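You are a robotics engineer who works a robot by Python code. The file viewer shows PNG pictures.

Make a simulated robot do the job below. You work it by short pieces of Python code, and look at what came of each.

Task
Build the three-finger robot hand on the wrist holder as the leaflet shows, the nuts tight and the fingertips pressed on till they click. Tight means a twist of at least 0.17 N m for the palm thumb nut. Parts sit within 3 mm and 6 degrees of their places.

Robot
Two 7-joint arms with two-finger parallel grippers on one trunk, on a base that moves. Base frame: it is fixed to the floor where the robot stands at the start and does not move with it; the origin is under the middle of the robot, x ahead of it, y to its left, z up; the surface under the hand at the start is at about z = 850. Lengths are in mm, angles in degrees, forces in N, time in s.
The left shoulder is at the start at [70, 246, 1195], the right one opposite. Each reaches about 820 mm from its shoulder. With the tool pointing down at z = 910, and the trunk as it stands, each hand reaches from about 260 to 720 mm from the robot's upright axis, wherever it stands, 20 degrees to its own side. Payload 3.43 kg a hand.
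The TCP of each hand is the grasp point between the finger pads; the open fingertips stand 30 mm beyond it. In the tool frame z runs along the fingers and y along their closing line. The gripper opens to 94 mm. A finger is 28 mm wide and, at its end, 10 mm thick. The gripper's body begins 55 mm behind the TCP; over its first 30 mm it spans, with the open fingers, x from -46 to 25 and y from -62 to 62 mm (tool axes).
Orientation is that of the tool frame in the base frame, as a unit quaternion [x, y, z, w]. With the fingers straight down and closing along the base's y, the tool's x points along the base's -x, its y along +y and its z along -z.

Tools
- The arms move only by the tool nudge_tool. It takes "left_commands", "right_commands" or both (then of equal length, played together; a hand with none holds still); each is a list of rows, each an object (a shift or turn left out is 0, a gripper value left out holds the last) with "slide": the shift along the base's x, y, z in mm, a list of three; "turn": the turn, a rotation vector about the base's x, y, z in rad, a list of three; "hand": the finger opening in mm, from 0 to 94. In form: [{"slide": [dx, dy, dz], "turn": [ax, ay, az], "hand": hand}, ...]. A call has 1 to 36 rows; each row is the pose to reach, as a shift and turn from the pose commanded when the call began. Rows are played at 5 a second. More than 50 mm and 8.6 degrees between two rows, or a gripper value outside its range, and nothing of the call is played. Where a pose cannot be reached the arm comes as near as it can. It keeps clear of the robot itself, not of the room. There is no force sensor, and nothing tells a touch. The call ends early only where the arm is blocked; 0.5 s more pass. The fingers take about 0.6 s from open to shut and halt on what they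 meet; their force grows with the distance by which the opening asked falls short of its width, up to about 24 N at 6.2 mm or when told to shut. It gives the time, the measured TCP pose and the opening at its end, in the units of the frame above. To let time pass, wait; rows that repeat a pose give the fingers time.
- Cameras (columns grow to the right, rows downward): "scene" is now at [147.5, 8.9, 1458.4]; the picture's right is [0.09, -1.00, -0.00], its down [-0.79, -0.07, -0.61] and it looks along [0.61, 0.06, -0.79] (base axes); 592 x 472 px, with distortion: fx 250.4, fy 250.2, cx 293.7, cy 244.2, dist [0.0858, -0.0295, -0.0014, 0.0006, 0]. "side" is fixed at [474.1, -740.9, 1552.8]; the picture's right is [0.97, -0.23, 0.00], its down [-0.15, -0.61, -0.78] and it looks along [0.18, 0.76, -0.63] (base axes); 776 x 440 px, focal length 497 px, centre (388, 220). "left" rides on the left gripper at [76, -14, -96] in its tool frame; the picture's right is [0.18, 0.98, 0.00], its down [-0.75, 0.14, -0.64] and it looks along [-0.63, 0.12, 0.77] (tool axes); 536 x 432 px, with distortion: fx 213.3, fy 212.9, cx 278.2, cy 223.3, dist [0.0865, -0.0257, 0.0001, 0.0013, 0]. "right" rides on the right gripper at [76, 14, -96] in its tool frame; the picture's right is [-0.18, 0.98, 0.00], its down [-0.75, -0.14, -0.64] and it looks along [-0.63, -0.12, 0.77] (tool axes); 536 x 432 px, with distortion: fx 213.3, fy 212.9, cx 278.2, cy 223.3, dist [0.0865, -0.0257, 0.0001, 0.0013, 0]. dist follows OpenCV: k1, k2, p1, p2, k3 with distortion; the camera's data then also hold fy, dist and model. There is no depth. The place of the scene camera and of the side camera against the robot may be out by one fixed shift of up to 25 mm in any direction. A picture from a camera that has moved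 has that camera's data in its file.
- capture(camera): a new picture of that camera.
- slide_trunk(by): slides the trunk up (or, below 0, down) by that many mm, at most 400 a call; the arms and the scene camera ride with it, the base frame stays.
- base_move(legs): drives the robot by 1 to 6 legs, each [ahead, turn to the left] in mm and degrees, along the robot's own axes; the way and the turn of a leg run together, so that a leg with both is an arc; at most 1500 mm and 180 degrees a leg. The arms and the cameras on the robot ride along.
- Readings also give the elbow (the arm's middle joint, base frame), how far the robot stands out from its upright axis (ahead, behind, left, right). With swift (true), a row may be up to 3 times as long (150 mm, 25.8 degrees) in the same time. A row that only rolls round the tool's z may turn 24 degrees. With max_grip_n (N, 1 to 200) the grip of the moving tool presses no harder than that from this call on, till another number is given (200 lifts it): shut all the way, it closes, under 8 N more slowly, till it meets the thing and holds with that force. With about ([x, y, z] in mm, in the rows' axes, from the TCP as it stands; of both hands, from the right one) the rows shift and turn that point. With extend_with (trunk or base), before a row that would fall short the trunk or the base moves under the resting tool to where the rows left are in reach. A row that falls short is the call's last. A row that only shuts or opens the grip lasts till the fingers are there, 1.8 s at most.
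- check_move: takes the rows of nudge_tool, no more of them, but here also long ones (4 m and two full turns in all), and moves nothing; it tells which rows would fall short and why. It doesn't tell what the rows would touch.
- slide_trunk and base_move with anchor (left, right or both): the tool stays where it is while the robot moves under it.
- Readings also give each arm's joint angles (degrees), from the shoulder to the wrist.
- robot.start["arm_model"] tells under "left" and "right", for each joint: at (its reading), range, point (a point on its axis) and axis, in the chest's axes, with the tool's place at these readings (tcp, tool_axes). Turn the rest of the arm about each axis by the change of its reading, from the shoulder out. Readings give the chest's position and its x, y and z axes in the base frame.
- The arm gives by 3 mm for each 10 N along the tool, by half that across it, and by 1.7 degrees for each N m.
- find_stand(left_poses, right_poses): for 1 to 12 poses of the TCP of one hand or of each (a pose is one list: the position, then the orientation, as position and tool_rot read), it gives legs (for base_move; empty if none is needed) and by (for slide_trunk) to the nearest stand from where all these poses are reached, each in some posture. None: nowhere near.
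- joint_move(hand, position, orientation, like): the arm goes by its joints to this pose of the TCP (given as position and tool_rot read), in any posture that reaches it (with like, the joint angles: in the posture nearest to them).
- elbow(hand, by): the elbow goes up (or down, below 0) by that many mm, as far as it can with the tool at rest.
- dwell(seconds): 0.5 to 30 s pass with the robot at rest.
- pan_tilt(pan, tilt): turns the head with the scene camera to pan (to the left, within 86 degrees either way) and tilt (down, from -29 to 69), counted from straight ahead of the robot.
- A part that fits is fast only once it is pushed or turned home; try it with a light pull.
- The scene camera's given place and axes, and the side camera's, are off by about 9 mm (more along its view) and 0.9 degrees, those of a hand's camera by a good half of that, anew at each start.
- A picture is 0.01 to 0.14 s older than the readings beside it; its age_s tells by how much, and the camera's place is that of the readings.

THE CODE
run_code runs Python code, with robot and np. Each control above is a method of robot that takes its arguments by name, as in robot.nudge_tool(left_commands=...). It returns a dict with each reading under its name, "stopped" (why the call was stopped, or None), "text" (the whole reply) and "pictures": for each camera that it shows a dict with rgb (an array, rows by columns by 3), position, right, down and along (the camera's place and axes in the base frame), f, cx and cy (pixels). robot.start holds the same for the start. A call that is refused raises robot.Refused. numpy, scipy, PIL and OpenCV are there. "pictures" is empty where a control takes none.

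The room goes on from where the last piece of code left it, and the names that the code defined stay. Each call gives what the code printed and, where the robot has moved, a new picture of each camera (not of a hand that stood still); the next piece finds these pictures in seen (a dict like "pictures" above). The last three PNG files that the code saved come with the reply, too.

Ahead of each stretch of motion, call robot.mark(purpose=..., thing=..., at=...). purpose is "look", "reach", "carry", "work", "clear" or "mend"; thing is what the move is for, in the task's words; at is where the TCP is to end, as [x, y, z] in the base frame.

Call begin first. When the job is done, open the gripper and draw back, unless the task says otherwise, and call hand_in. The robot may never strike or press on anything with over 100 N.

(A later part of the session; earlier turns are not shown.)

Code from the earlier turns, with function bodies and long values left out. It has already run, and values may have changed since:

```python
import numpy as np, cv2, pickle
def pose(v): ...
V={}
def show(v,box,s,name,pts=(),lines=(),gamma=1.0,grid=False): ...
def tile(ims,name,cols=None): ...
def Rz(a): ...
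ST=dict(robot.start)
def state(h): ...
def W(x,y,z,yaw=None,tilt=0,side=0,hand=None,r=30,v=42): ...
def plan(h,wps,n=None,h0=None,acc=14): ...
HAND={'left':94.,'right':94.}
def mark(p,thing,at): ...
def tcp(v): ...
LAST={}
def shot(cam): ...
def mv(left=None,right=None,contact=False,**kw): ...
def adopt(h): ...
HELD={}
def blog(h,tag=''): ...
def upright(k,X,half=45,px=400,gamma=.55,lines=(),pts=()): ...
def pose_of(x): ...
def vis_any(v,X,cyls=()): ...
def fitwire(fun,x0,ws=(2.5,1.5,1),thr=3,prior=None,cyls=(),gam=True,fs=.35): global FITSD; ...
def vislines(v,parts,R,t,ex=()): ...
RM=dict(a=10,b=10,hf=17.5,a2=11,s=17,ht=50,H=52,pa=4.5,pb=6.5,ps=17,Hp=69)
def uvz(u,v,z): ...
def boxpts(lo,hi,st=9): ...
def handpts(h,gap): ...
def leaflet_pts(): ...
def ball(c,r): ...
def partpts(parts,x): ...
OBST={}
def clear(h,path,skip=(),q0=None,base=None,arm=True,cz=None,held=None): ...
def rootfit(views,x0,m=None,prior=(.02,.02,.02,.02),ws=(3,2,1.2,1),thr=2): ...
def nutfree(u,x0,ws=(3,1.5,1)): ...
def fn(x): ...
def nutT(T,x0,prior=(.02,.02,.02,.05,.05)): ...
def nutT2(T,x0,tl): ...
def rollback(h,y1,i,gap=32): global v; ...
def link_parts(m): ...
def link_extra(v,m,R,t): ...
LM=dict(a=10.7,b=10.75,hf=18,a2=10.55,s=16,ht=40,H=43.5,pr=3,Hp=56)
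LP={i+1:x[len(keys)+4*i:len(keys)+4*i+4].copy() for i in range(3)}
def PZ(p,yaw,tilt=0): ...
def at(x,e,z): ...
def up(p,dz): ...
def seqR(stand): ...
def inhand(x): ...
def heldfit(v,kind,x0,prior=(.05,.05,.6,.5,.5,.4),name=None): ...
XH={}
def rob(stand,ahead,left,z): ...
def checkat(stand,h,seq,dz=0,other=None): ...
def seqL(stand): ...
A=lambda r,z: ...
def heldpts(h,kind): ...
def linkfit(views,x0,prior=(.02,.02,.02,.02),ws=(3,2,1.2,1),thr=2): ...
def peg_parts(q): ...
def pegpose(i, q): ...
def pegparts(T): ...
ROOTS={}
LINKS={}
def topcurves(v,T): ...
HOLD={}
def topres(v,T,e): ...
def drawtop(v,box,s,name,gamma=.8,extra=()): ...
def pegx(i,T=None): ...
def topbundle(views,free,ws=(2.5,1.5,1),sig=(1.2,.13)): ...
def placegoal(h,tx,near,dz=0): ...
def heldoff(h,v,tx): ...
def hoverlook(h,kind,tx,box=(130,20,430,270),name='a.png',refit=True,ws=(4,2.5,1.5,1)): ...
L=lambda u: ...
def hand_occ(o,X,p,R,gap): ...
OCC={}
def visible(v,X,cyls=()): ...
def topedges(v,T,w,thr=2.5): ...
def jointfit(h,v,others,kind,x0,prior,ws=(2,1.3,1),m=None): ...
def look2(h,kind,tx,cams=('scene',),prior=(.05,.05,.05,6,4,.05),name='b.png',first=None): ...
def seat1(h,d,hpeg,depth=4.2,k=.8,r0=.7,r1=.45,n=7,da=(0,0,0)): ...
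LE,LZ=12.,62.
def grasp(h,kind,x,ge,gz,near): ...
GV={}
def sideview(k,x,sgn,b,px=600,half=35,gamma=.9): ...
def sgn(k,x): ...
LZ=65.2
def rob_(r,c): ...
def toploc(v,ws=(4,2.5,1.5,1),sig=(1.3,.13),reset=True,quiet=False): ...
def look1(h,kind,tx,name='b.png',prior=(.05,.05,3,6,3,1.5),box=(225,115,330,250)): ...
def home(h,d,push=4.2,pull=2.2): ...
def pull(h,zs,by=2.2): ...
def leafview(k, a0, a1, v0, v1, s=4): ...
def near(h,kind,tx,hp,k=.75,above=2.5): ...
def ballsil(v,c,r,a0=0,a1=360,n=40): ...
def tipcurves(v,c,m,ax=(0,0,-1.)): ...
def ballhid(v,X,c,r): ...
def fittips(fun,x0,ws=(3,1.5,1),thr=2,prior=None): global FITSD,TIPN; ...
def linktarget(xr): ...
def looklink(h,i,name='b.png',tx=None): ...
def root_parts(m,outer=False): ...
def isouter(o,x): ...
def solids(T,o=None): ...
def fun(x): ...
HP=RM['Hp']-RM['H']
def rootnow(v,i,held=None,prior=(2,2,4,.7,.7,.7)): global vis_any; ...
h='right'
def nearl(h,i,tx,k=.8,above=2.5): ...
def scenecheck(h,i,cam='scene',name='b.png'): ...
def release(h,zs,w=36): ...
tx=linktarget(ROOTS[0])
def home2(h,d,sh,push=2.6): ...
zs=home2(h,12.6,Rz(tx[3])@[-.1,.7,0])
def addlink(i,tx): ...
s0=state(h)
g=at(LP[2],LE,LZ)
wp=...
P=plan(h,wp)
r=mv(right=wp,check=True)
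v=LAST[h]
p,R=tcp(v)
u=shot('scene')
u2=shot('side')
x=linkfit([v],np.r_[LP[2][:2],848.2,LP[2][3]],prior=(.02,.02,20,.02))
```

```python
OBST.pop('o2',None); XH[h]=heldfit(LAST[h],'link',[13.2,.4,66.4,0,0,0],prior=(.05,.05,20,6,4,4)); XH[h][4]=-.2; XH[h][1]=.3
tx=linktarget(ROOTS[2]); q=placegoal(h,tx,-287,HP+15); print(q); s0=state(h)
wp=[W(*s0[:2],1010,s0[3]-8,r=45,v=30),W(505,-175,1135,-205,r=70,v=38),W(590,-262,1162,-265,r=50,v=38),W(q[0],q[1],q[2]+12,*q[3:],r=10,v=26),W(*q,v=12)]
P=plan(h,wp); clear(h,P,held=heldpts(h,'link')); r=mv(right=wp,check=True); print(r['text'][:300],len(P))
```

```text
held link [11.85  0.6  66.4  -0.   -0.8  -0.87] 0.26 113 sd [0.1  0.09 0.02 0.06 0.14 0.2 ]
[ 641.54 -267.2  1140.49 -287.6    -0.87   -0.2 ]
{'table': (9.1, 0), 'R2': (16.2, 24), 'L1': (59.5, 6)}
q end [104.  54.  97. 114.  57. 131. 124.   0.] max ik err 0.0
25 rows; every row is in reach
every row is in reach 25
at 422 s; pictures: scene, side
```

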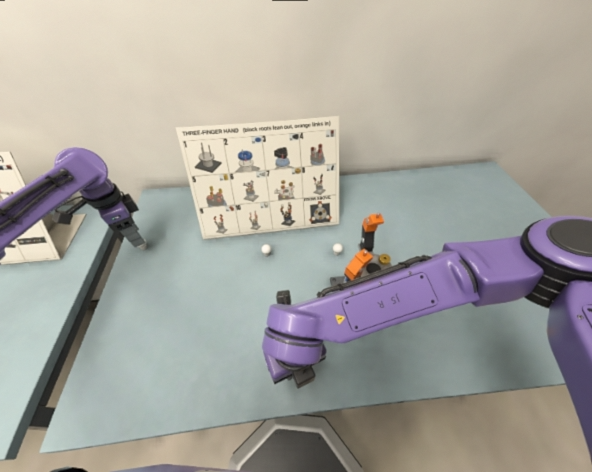

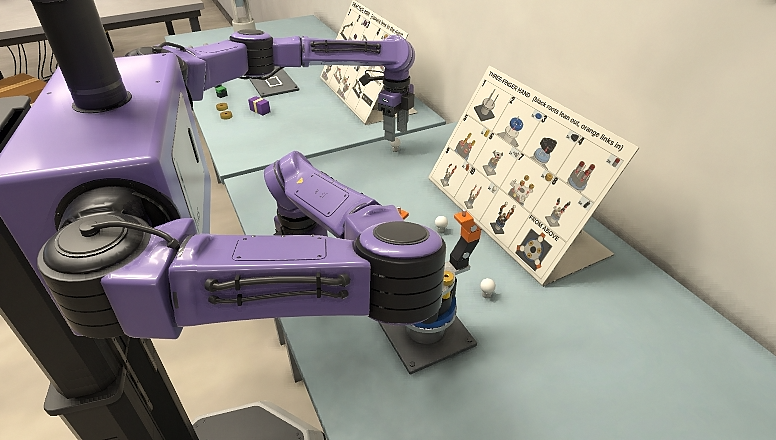

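```python
XH[h][0]=12.5; XH[h][4:6]=0; q=placegoal(h,tx,-287,HP+15)
wp=[W(*s0[:2],1010,s0[3]-8,r=45,v=30),W(515,-170,1135,-205,r=70,v=38),W(592,-260,1162,-265,r=50,v=38),W(q[0],q[1],q[2]+12,*q[3:],r=10,v=26),W(*q,v=12)]
P=plan(h,wp); clear(h,P,held=heldpts(h,'link'))
mark('carry','orange link',placegoal(h,tx,-287)); mv(right=wp); d,w,t2=looklink(h,2); heldoff(h,LAST[h],tx)
```

```text
{'table': (9.3, 0), 'R1': (55.7, 10), 'R2': (16.2, 24), 'L1': (52.4, 10)}
q end [104.  54.  97. 114.  58. 130. 124.   0.] max ik err 0.0
R79  [ 641.17 -268.41 1139.89 -287.27    0.1    -0.16] dev [-0.56 -0.93 -0.91] [ 0.05 -0.21  0.37] gap 21.0 q [103  55  98 115  58 130 124] cz 1198.4 t 427.4
R79 adj [ 0.03  0.02 -0.01] [-0.01 -0.51  1.97] n 116 res 0.18 tcp [ 641.14 -268.89 1141.87] [-287.28    0.12   -0.13]
bias [-0.87 -1.66  1.14] mean [-0.17  0.49  1.25]
held link [10.69  0.3  66.44 -0.   -0.07 -4.77] 0.14 87 sd [0.11 0.09 0.13 0.06 0.12 0.2 ]
  root 2 [ 0.14 -0.01  0.01  0.09 -0.38 -0.65] 0.12 74 top shift [-0.42  0.32  0.05]
  foot off (world) [ 0.15 -1.54 33.34] (lean,side) [-1.52 -1.04] turn (roll,pitch,yaw) [ 0.6  -0.29  0.22]
  foot off (world) [-0.26 -1.22 33.39] (lean,side) [-1.24 -0.12] turn (roll,pitch,yaw) [-0.13 -0.12  0.31]
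at 427 s; pictures: scene, right, side, b.png
```

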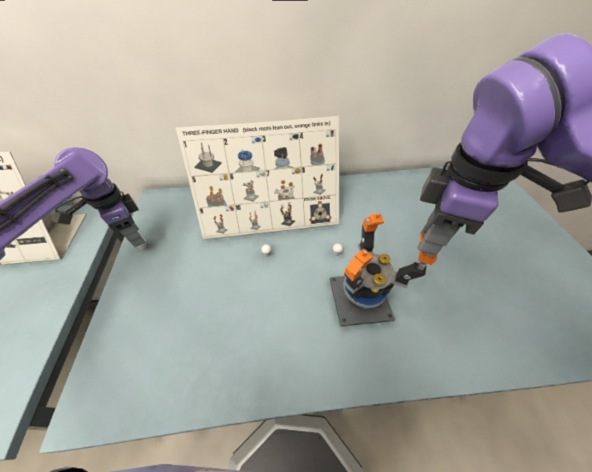

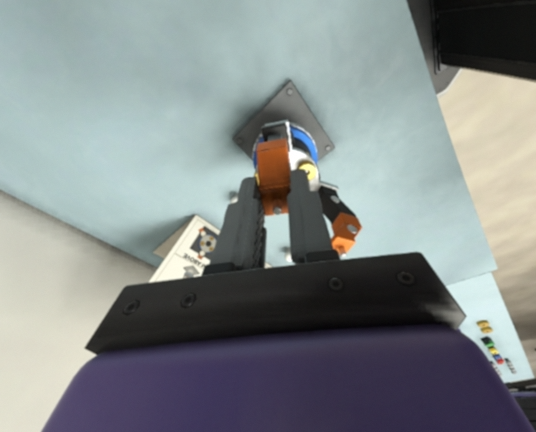

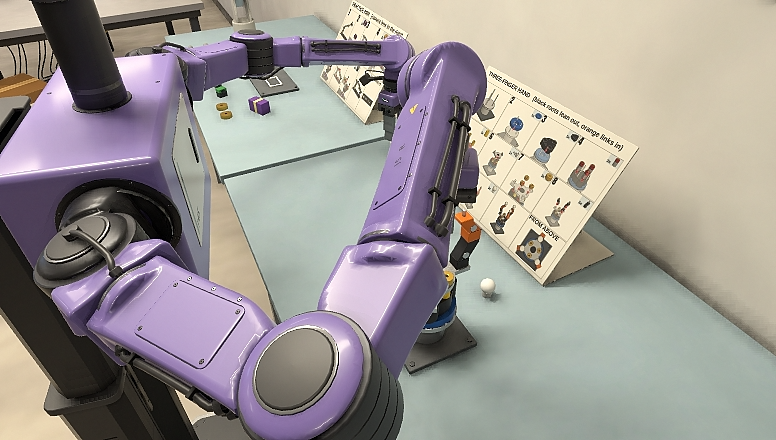

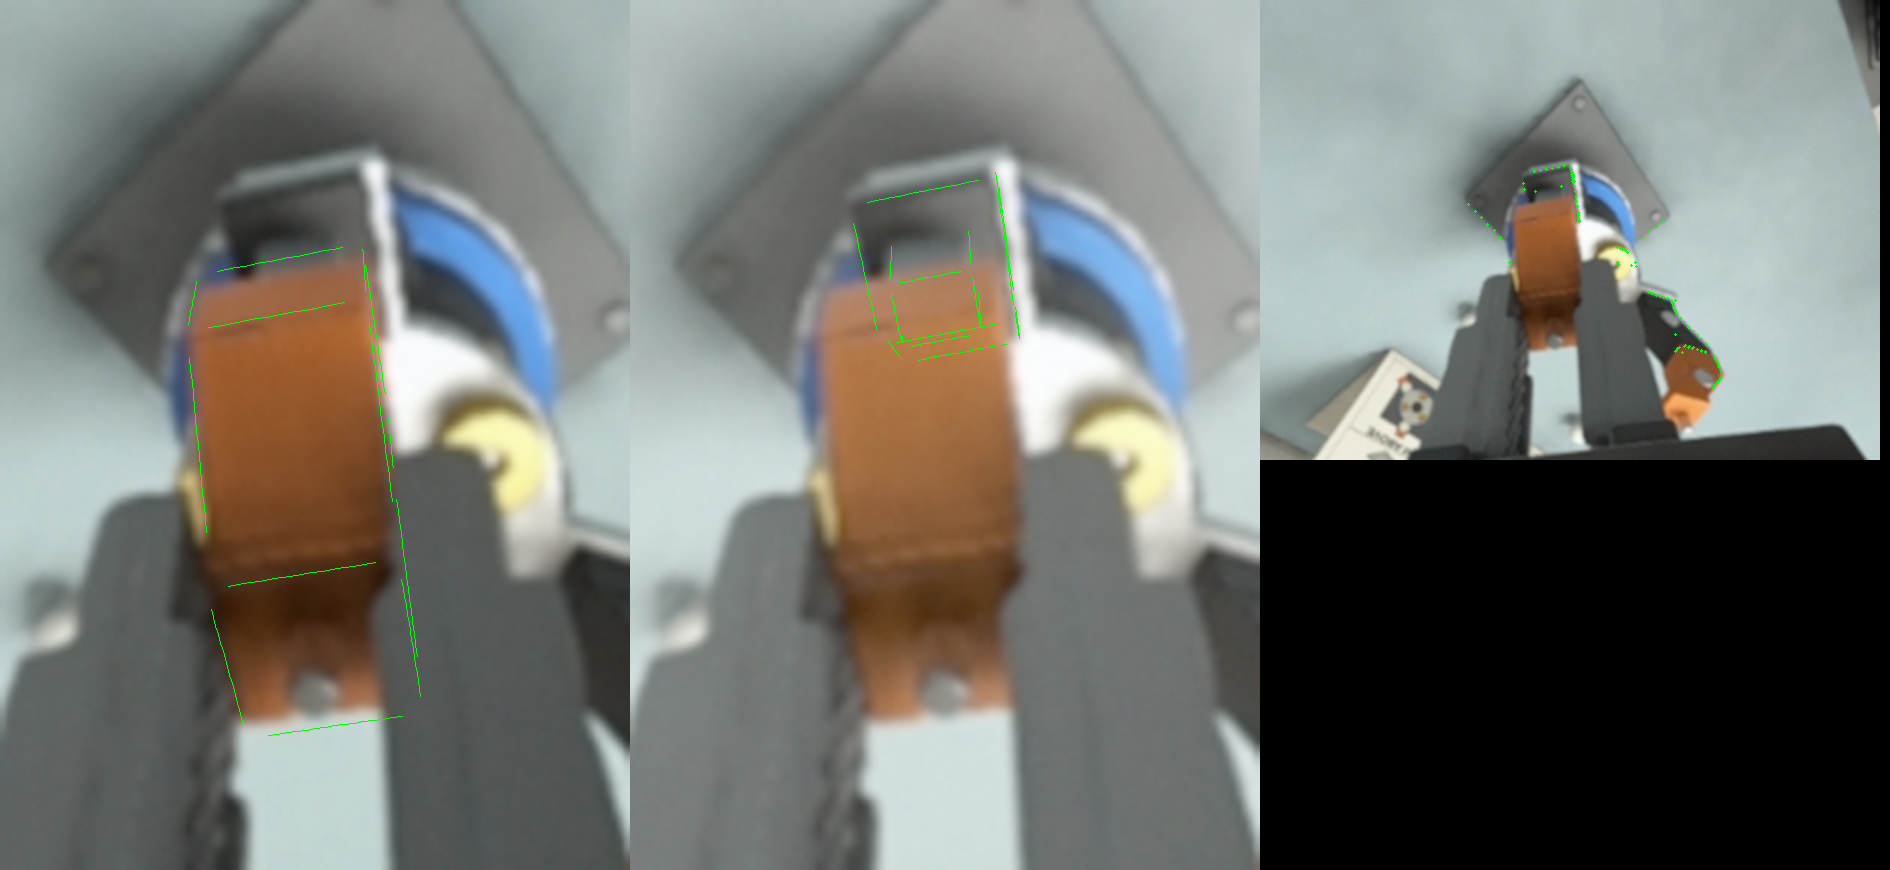

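```python
v=LAST[h]; p,R=tcp(v); u=shot('scene'); OCC[u]=[(p,R,V[v]['gap'])]; toploc(u,ws=(2,1.5,1),sig=(2,.15))
for x0 in ([10.7,.3,66.4,0,0,-4.8],[10.5,.3,68.5,0,0,-2],[11,.3,70,0,0,0]):
    xj=jointfit(h,v,[u],'link',np.array(x0,float),(.05,.05,.05,6,4,.05),ws=(2.5,1.5,1,1))
    xf=heldfit(v,'link',x0,prior=(.05,.05,.05,6,4,.05))
xj=jointfit(h,v,[u],'link',np.array([10.7,.3,66.4,0,0,-4.8]),(.05,.05,.05,6,4,.05),ws=(2.5,1.5,1,1)); Ri,ti=inhand(xj); parts=link_parts(LM)
tile([upright(u,tx[:3]+[0,0,40],50,640,gamma=.8),upright(u,tx[:3]+[0,0,40],50,640,gamma=.8,lines=vislines(u,parts,R@Ri,p+R@ti)),show(v+'t',(225,125,330,245),5.3,None,gamma=.7,lines=vislines(v+'t',parts,Ri,ti,link_extra(v+'t',LM,Ri,ti)))],'a.png')
```

```text
S22 adj [ 0.01 -0.02 -0.1 ] [0.63 0.67 0.97] n 592 res 0.22
joint [ 9.68 -0.01 70.22 -0.01 -0.33 -3.07  0.17] 0.16 139 sd [0.1  0.1  0.21 0.06 0.15 0.23 0.06]
held link [10.19  0.09 68.42 -0.01 -0.13 -3.87] 0.13 96 sd [0.19 0.12 0.62 0.06 0.15 0.33]
joint [ 9.67 -0.03 70.28 -0.   -0.32 -3.05  0.16] 0.15 140 sd [0.1  0.09 0.21 0.06 0.15 0.23 0.06]
held link [10.16  0.09 68.57 -0.01 -0.16 -3.8 ] 0.13 96 sd [0.19 0.12 0.63 0.06 0.16 0.34]
joint [ 9.67 -0.03 70.28 -0.   -0.32 -3.03  0.16] 0.15 140 sd [0.1  0.1  0.21 0.06 0.15 0.23 0.06]
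held link [10.12  0.05 68.71 -0.01 -0.13 -3.75] 0.15 96 sd [0.19 0.13 0.64 0.06 0.16 0.35]
joint [ 9.68 -0.01 70.22 -0.01 -0.33 -3.07  0.17] 0.16 139 sd [0.1  0.1  0.21 0.06 0.15 0.23 0.06]
at 427 s; pictures: a.png
```

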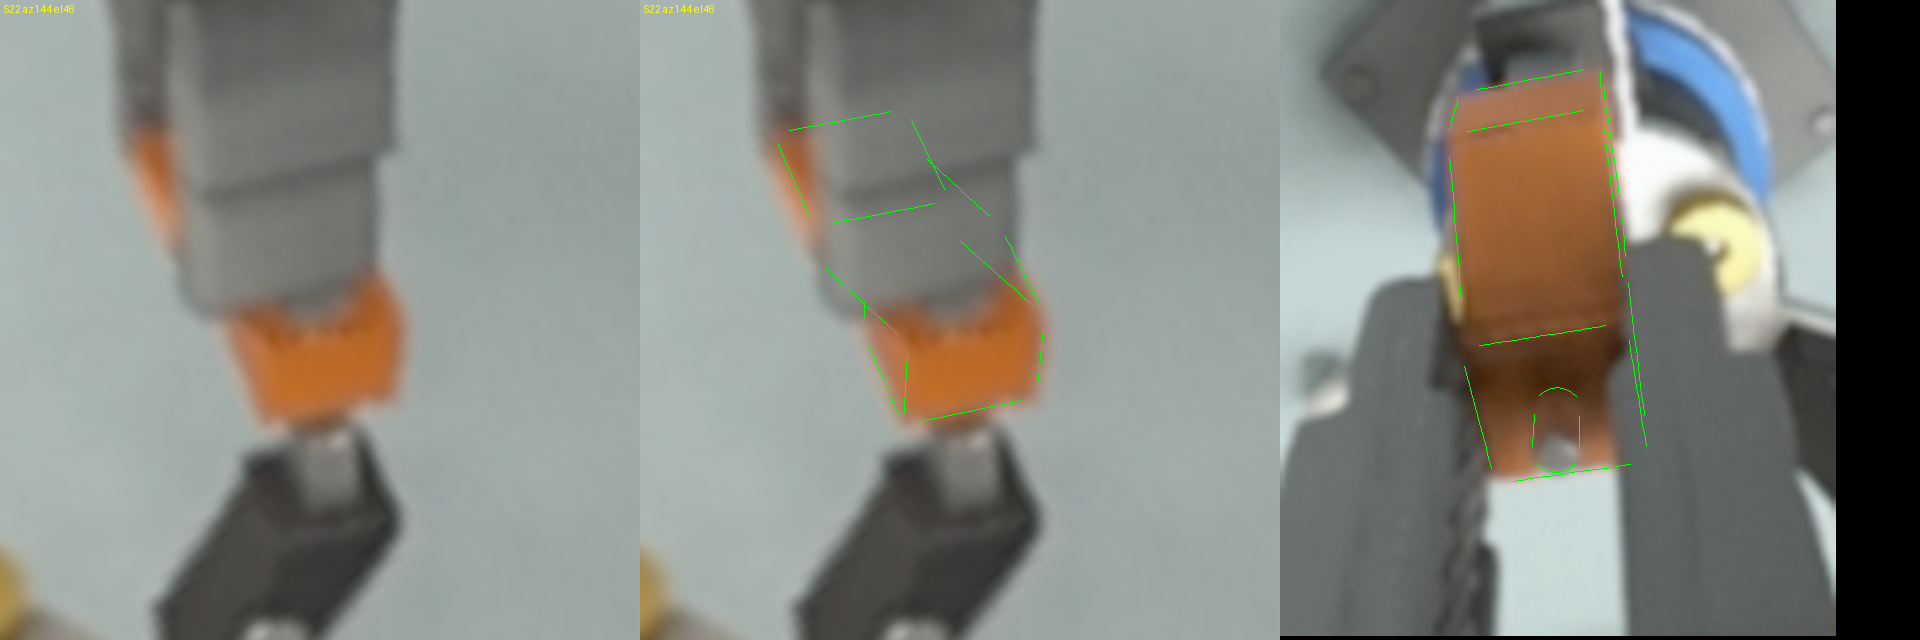

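```python
XH[h]=xj.copy(); XH[h][4]=-.2; XH[h][5]=-3.3; heldoff(h,v,tx)
adopt(h); s0=state(h); q=placegoal(h,tx,s0[3],HP+3.2); print(q)
mv(right=[W(*q,v=5)],contact=True)
def look3(h,i,tx,name='a.png'):
    v=LAST[h]; HOLD[v]=(link_parts(LM),*inhand(XH[h])); HELD[v]=[]; toploc(v); blog(h); p,R=tcp(v); u=shot('scene'); OCC[u]=[(p,R,V[v]['gap'])]; toploc(u,ws=(2,1.5,1),sig=(2,.15))
    xj=jointfit(h,v,[u],'link',XH[h].copy(),(.05,.05,.05,6,4,.05),ws=(2.5,1.5,1,1)); print('change',xj-XH[h]); XH[h]=xj; Ri,ti=inhand(xj); parts=link_parts(LM)
    xr=rootnow(v,i); d,w=heldoff(h,v,tx); o=pose(V[u])[1]
    tile([upright(u,tx[:3]+[0,0,20],50,640,gamma=.8),upright(u,tx[:3]+[0,0,20],50,640,gamma=.8,lines=vislines(u,parts,R@Ri,p+R@ti)+vislines(u,root_parts(RM,isouter(o,ROOTS[i])),*pose_of(ROOTS[i]))),show(v+'t',(225,115,330,235),5.3,None,gamma=.7,lines=vislines(v+'t',parts,Ri,ti,link_extra(v+'t',LM,Ri,ti)))],name)
    return d,w
d,w=look3(h,2,tx)
```

```text
foot off (world) [ 0.88  1.38 29.58] (lean,side) [ 1.58 -0.42] turn (roll,pitch,yaw) [ 0.07 -3.42  0.32]
adopted [ 641.14 -268.89 1141.87 -287.28    0.12   -0.13]
[ 641.49 -266.29 1132.02 -287.6    -3.3    -0.2 ]
R80  [ 641.49 -266.29 1132.02 -287.6    -3.3    -0.2 ] dev [-0.09  0.51 -1.35] [ 0.06  0.11 -0.15] gap 21.0 q [104  53  95 114  56 132 124] cz 1198.4 t 428.5
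R80 adj [ 0.02 -0.03 -0.01] [ 0.   -0.59  1.7 ] n 86 res 0.14 tcp [ 641.46 -266.34 1132.41] [-287.76   -3.25   -0.1 ]
bias [-0.9  -1.71  1.53] mean [-0.23  0.29  1.27]
S23 adj [-0.02  0.02 -0.1 ] [0.97 1.   1.24] n 577 res 0.14
joint [ 9.16  0.26 71.63  0.03 -0.71 -2.52  1.25] 0.25 129 sd [0.13 0.09 0.28 0.09 0.16 0.23 0.07]
change [-0.52  0.28  1.41  0.03 -0.51  0.78]
  root 2 [ 0.21 -0.02  0.    0.01 -0.23 -0.39] 0.12 50 top shift [-0.14  0.19  0.03]
  foot off (world) [-0.29  0.57 19.36] (lean,side) [0.45 0.45] turn (roll,pitch,yaw) [ 0.61  0.72 -0.21]
at 429 s; pictures: scene, right, side, a.png
```

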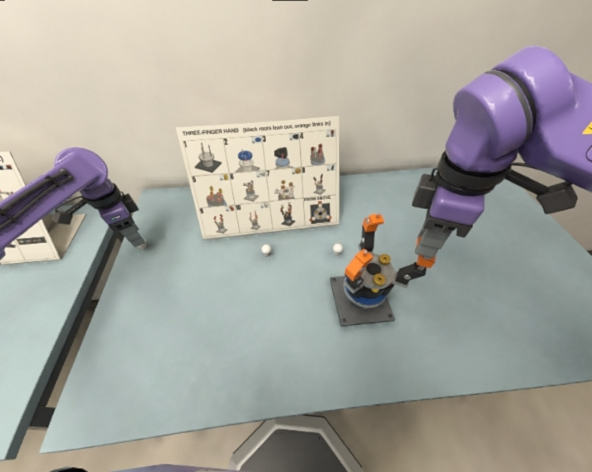

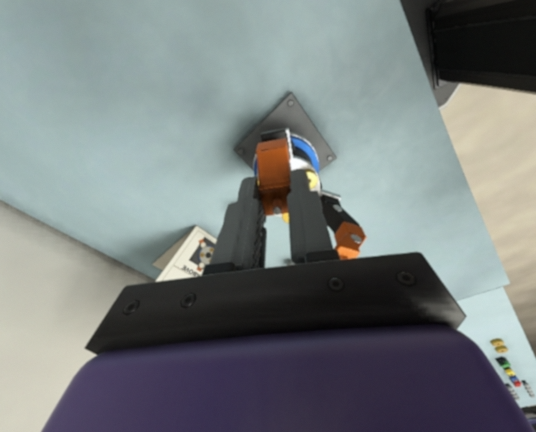

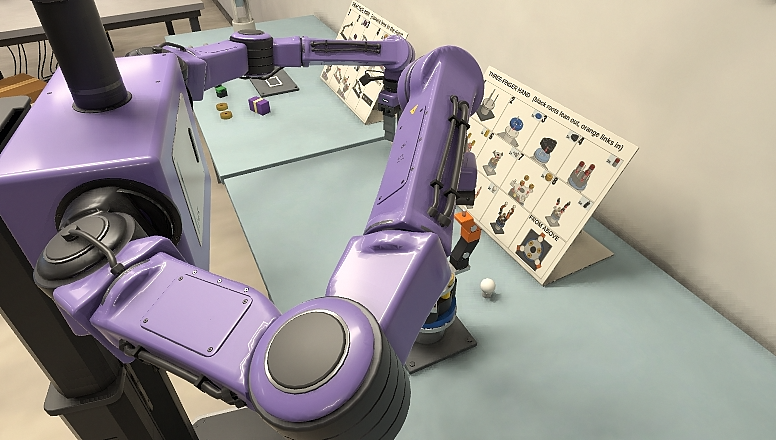

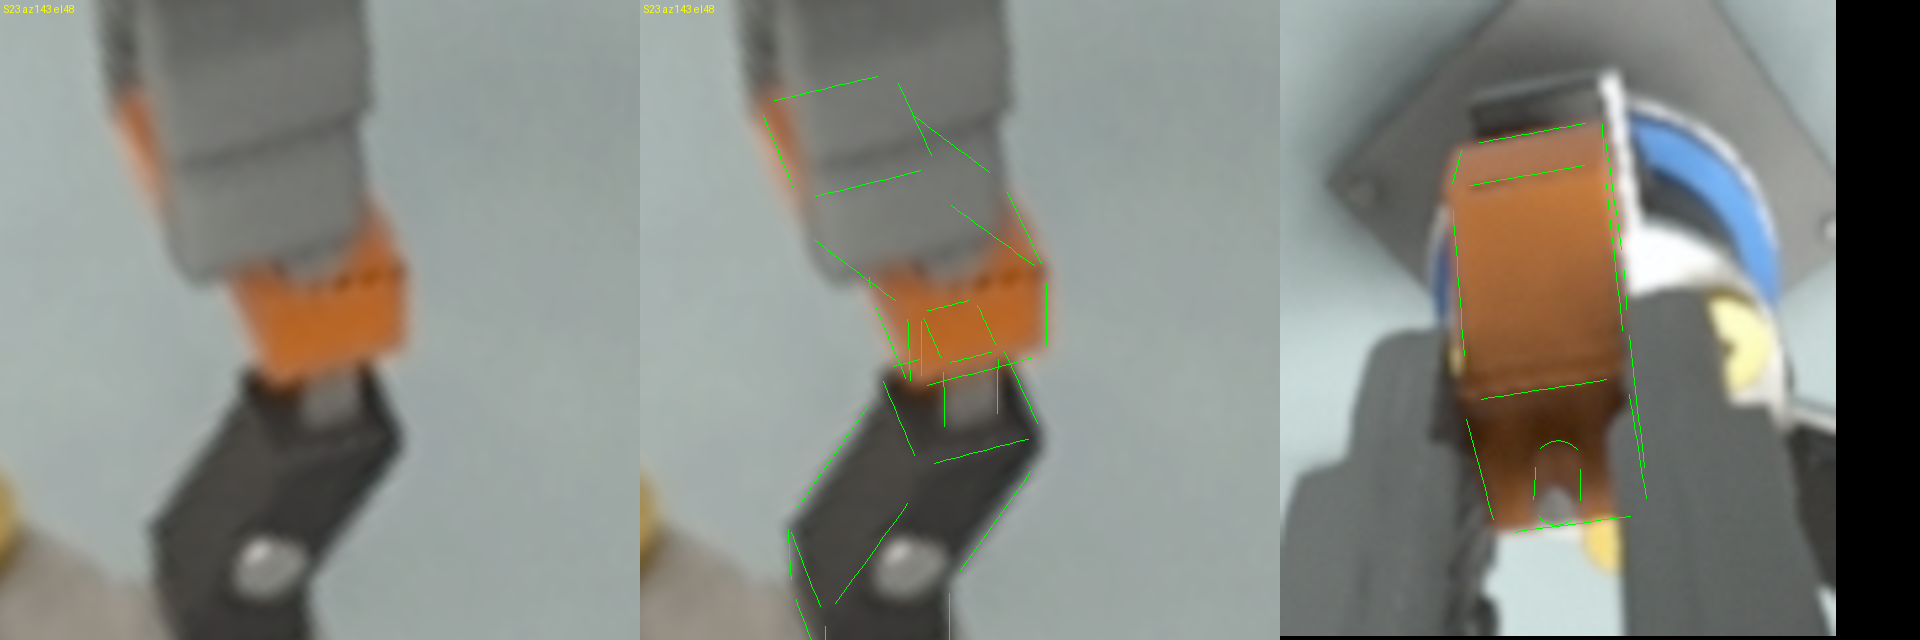

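```python
XH[h]=np.array([9.75,0,70.1,0,-.2,-3.2]); v=LAST[h]; d,w=heldoff(h,v,tx); print(heldfit(v,'link',XH[h],prior=(.05,.05,20,6,4,.05)))
u=scenecheck(h,2,name='a.png')
```

```text
foot off (world) [-0.2   0.01 20.92] (lean,side) [-0.05  0.19] turn (roll,pitch,yaw) [ 0.1   0.05 -0.17]
held link [ 9.74 -0.58 70.1   0.    0.36 -3.25] 0.26 95 sd [0.11 0.14 0.02 0.06 0.23 0.2 ]
[ 9.74 -0.58 70.1   0.    0.36 -3.25]
S24 adj [-0.01  0.02 -0.1 ] [0.93 0.98 1.25] n 575 res 0.13
scene says link shift [0.19 0.61] (lean,side) [0.64 0.01] 0.14 44 [0.28 0.18]
at 429 s; pictures: a.png
```

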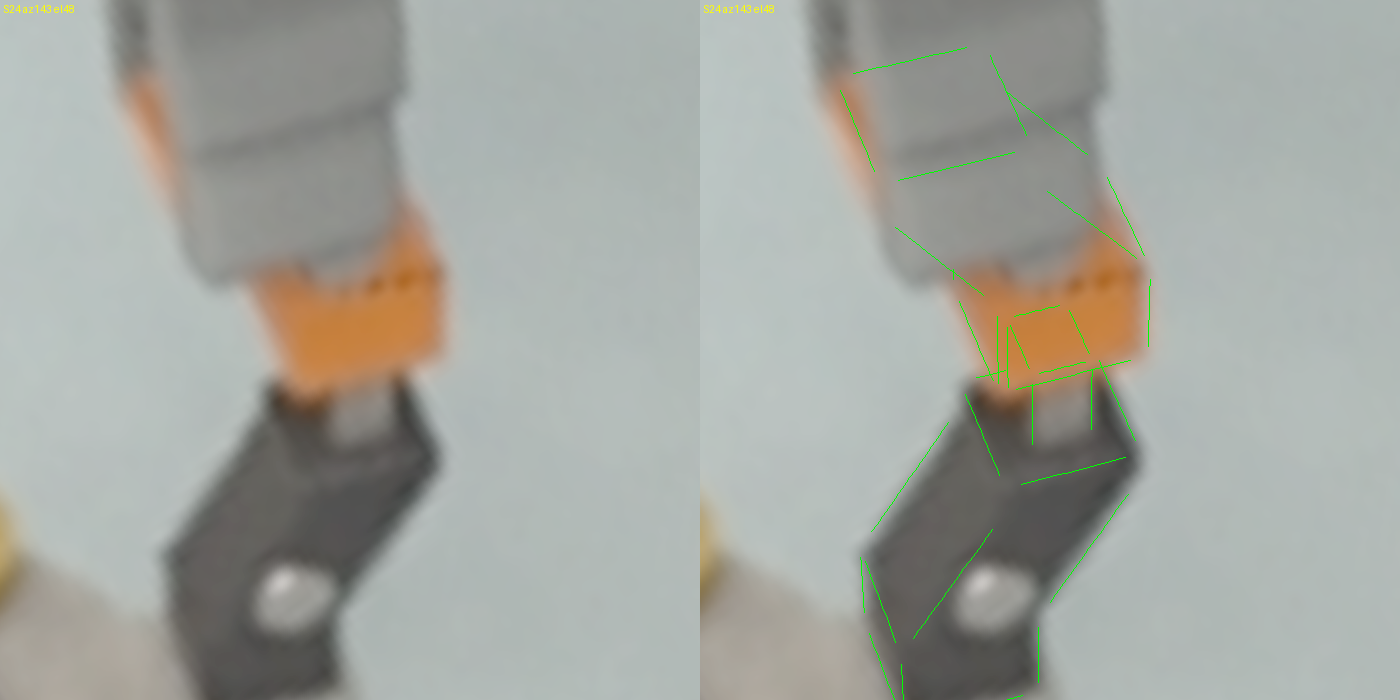

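```python
dd=Rz(tx[3])@[0.35,-0.1,0]; dd[2]=20.4
mark('work','orange link',placegoal(h,tx,-287))
adopt(h); seat1(h,dd,HP,depth=4.2,k=.9)
d,w,t2=looklink(h,2); heldoff(h,LAST[h],tx); u=scenecheck(h,2,name='a.png')
```

```text
adopted [ 641.46 -266.34 1132.41 -287.76   -3.25   -0.1 ]
R81  [ 641.28 -266.61 1125.03 -287.76   -3.25   -0.1 ] dev [ 0.61  2.14 -1.97] [-0.14  0.    0.04] gap 21.0 q [103  53  95 114  55 131 125] cz 1198.4 t 430.8
R81 adj [-0.01 -0.01  0.01] [-0.22 -0.14  1.15] n 70 res 0.22 tcp [ 641.66 -264.63 1124.2 ] [-287.72   -3.39   -0.15]
bias [-0.51  0.27  0.7 ] mean [-0.26  0.29  1.22]
held link [ 9.77 -0.59 70.07 -0.    0.24 -3.17] 0.3 90 sd [0.11 0.16 0.12 0.06 0.24 0.15]
  root 2 [ 0.04  0.01  0.    0.27 -1.82  0.1 ] 0.07 34 top shift [0.2  1.62 0.47]
  foot off (world) [-0.18 -0.09 12.27] (lean,side) [-0.52  0.05] turn (roll,pitch,yaw) [ 0.51 -1.58 -0.4 ]
  foot off (world) [ 0.02  1.53 12.74] (lean,side) [1.46 0.44] turn (roll,pitch,yaw) [ 0.05  0.19 -0.13]
S25 adj [-0.01  0.01 -0.12] [0.85 0.97 1.32] n 566 res 0.2
scene says link shift [0.05 0.06] (lean,side) [ 0.07 -0.03] 0.12 48 [0.26 0.17]
at 431 s; pictures: scene, right, side, b.png, a.png
```

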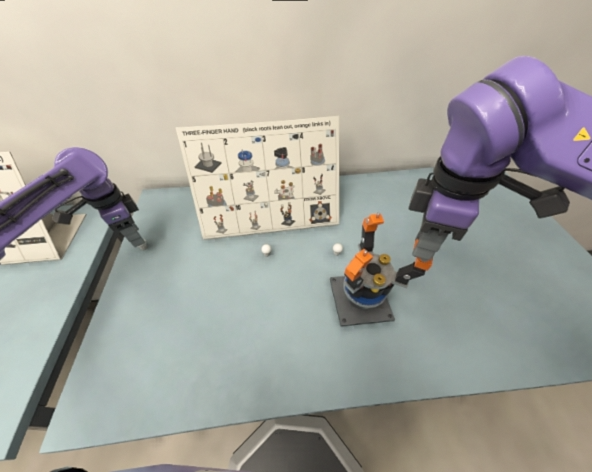

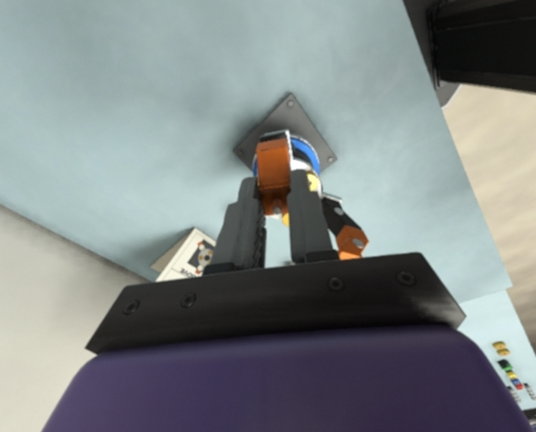

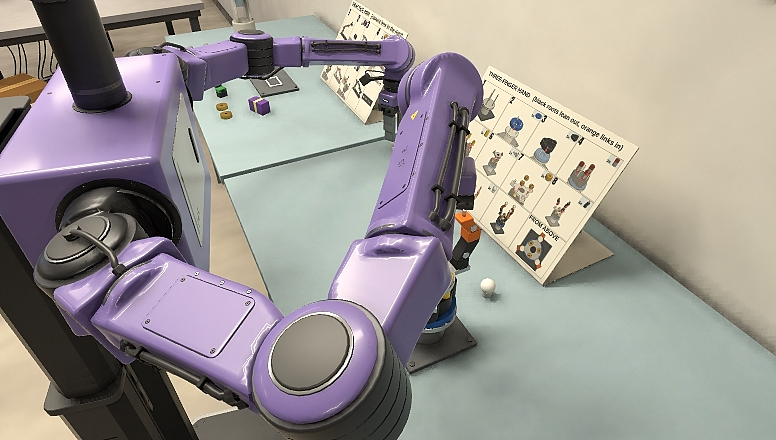

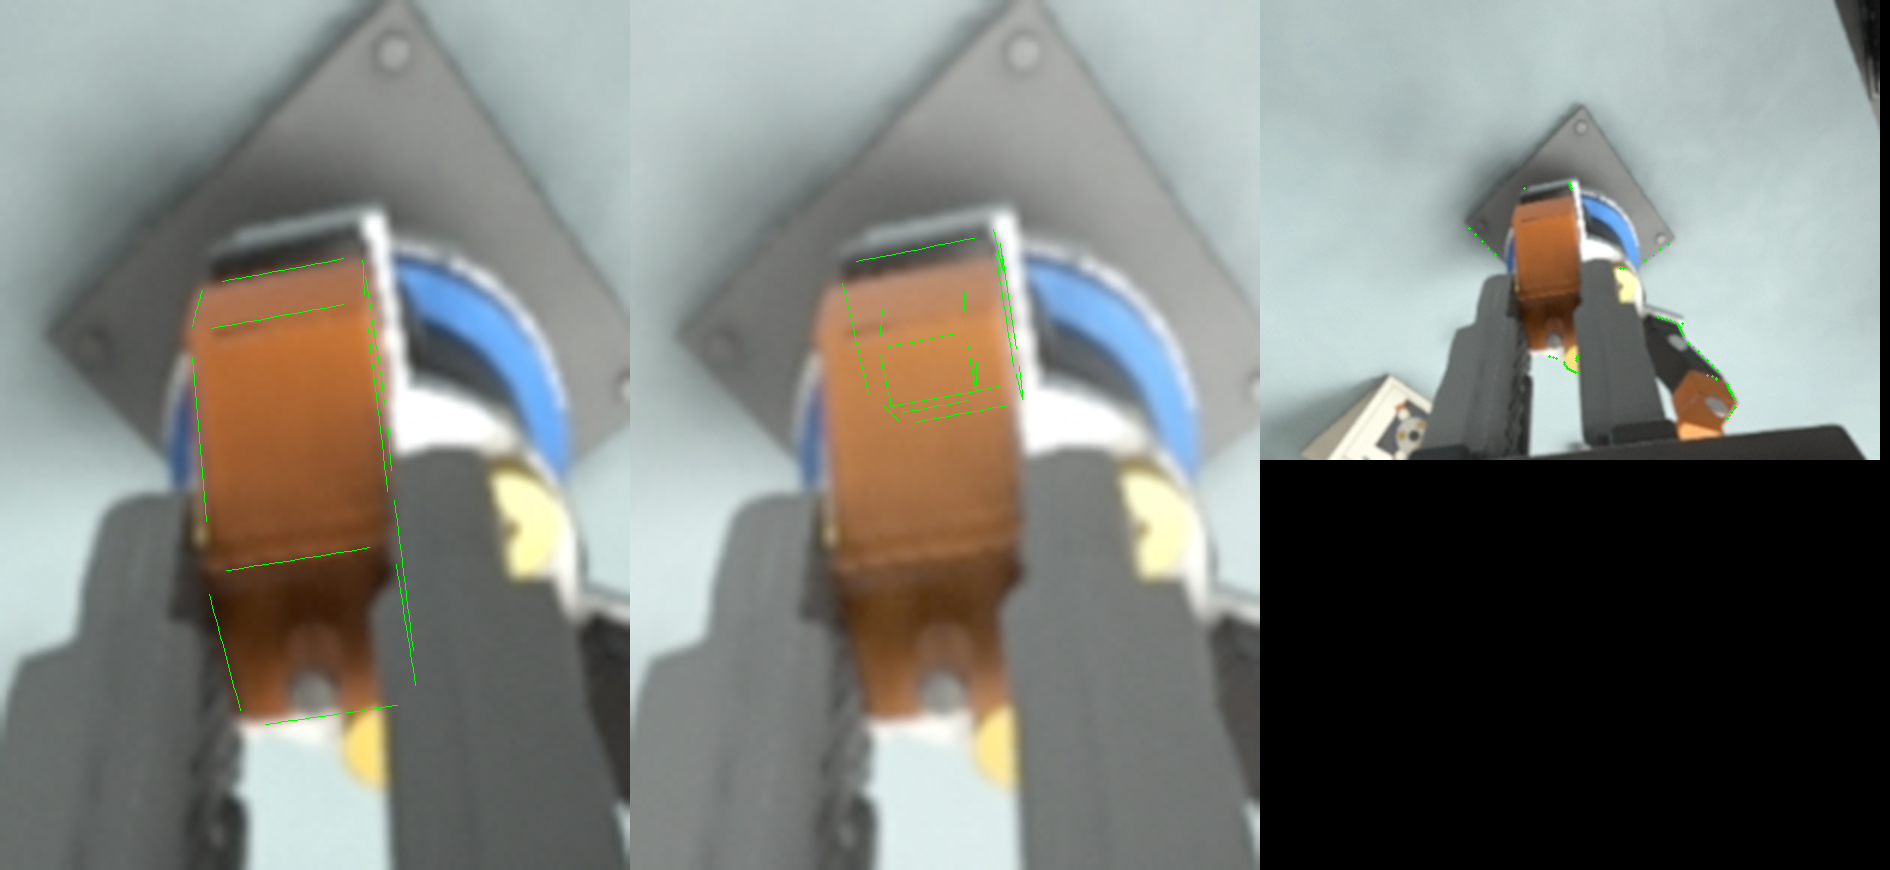

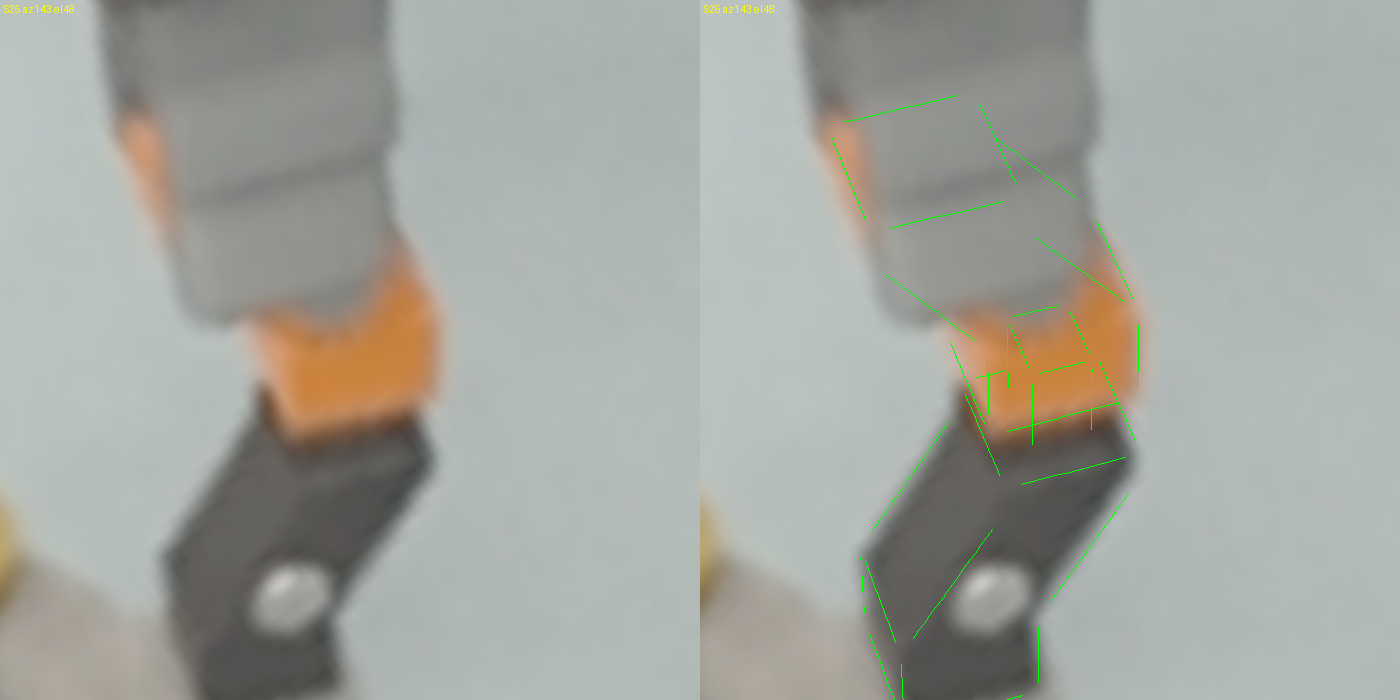

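```python
zs=home2(h,12.2,Rz(tx[3])@[-1.0,-.3,0],push=2.4)
d,w,t2=looklink(h,2); heldoff(h,LAST[h],tx); print(zs)
u=scenecheck(h,2,name='a.png')
```

```text
R82  [ 641.26 -267.65 1110.43 -287.76   -3.25   -0.1 ] dev [0.74 1.95 0.07] [-0.24 -0.03 -0.03] gap 21.0 q [101  54  95 116  55 129 126] cz 1198.5 t 432.1
R82 adj [-0.    0.    0.02] [-0.42 -0.16  0.74] n 65 res 0.13 tcp [ 641.55 -265.85 1111.24] [-287.77   -3.46   -0.19]
bias [-0.61  0.1   2.34] mean [-0.28  0.27  1.31]
held link [10.31 -0.37 70.1  -0.   -0.16 -2.42] 0.25 90 sd [0.11 0.11 0.11 0.06 0.12 0.2 ]
  root 2 [-0.11  0.03 -0.   -0.82 -0.08 -0.24] 0.15 26 top shift [-0.54  0.17 -0.  ]
  foot off (world) [ 0.47  0.04 -0.2 ] (lean,side) [ 0.18 -0.43] turn (roll,pitch,yaw) [0.25 0.26 0.65]
  foot off (world) [-0.08  0.21 -0.2 ] (lean,side) [0.18 0.14] turn (roll,pitch,yaw) [ 0.01  0.26 -0.17]
1112.8319680145992
S26 adj [-0.01  0.   -0.1 ] [0.75 0.9  1.28] n 558 res 0.21
scene says link shift [-0.14 -0.47] (lean,side) [-0.49 -0.01] 0.15 42 [0.28 0.2 ]
at 432 s; pictures: scene, right, side, b.png, a.png
```

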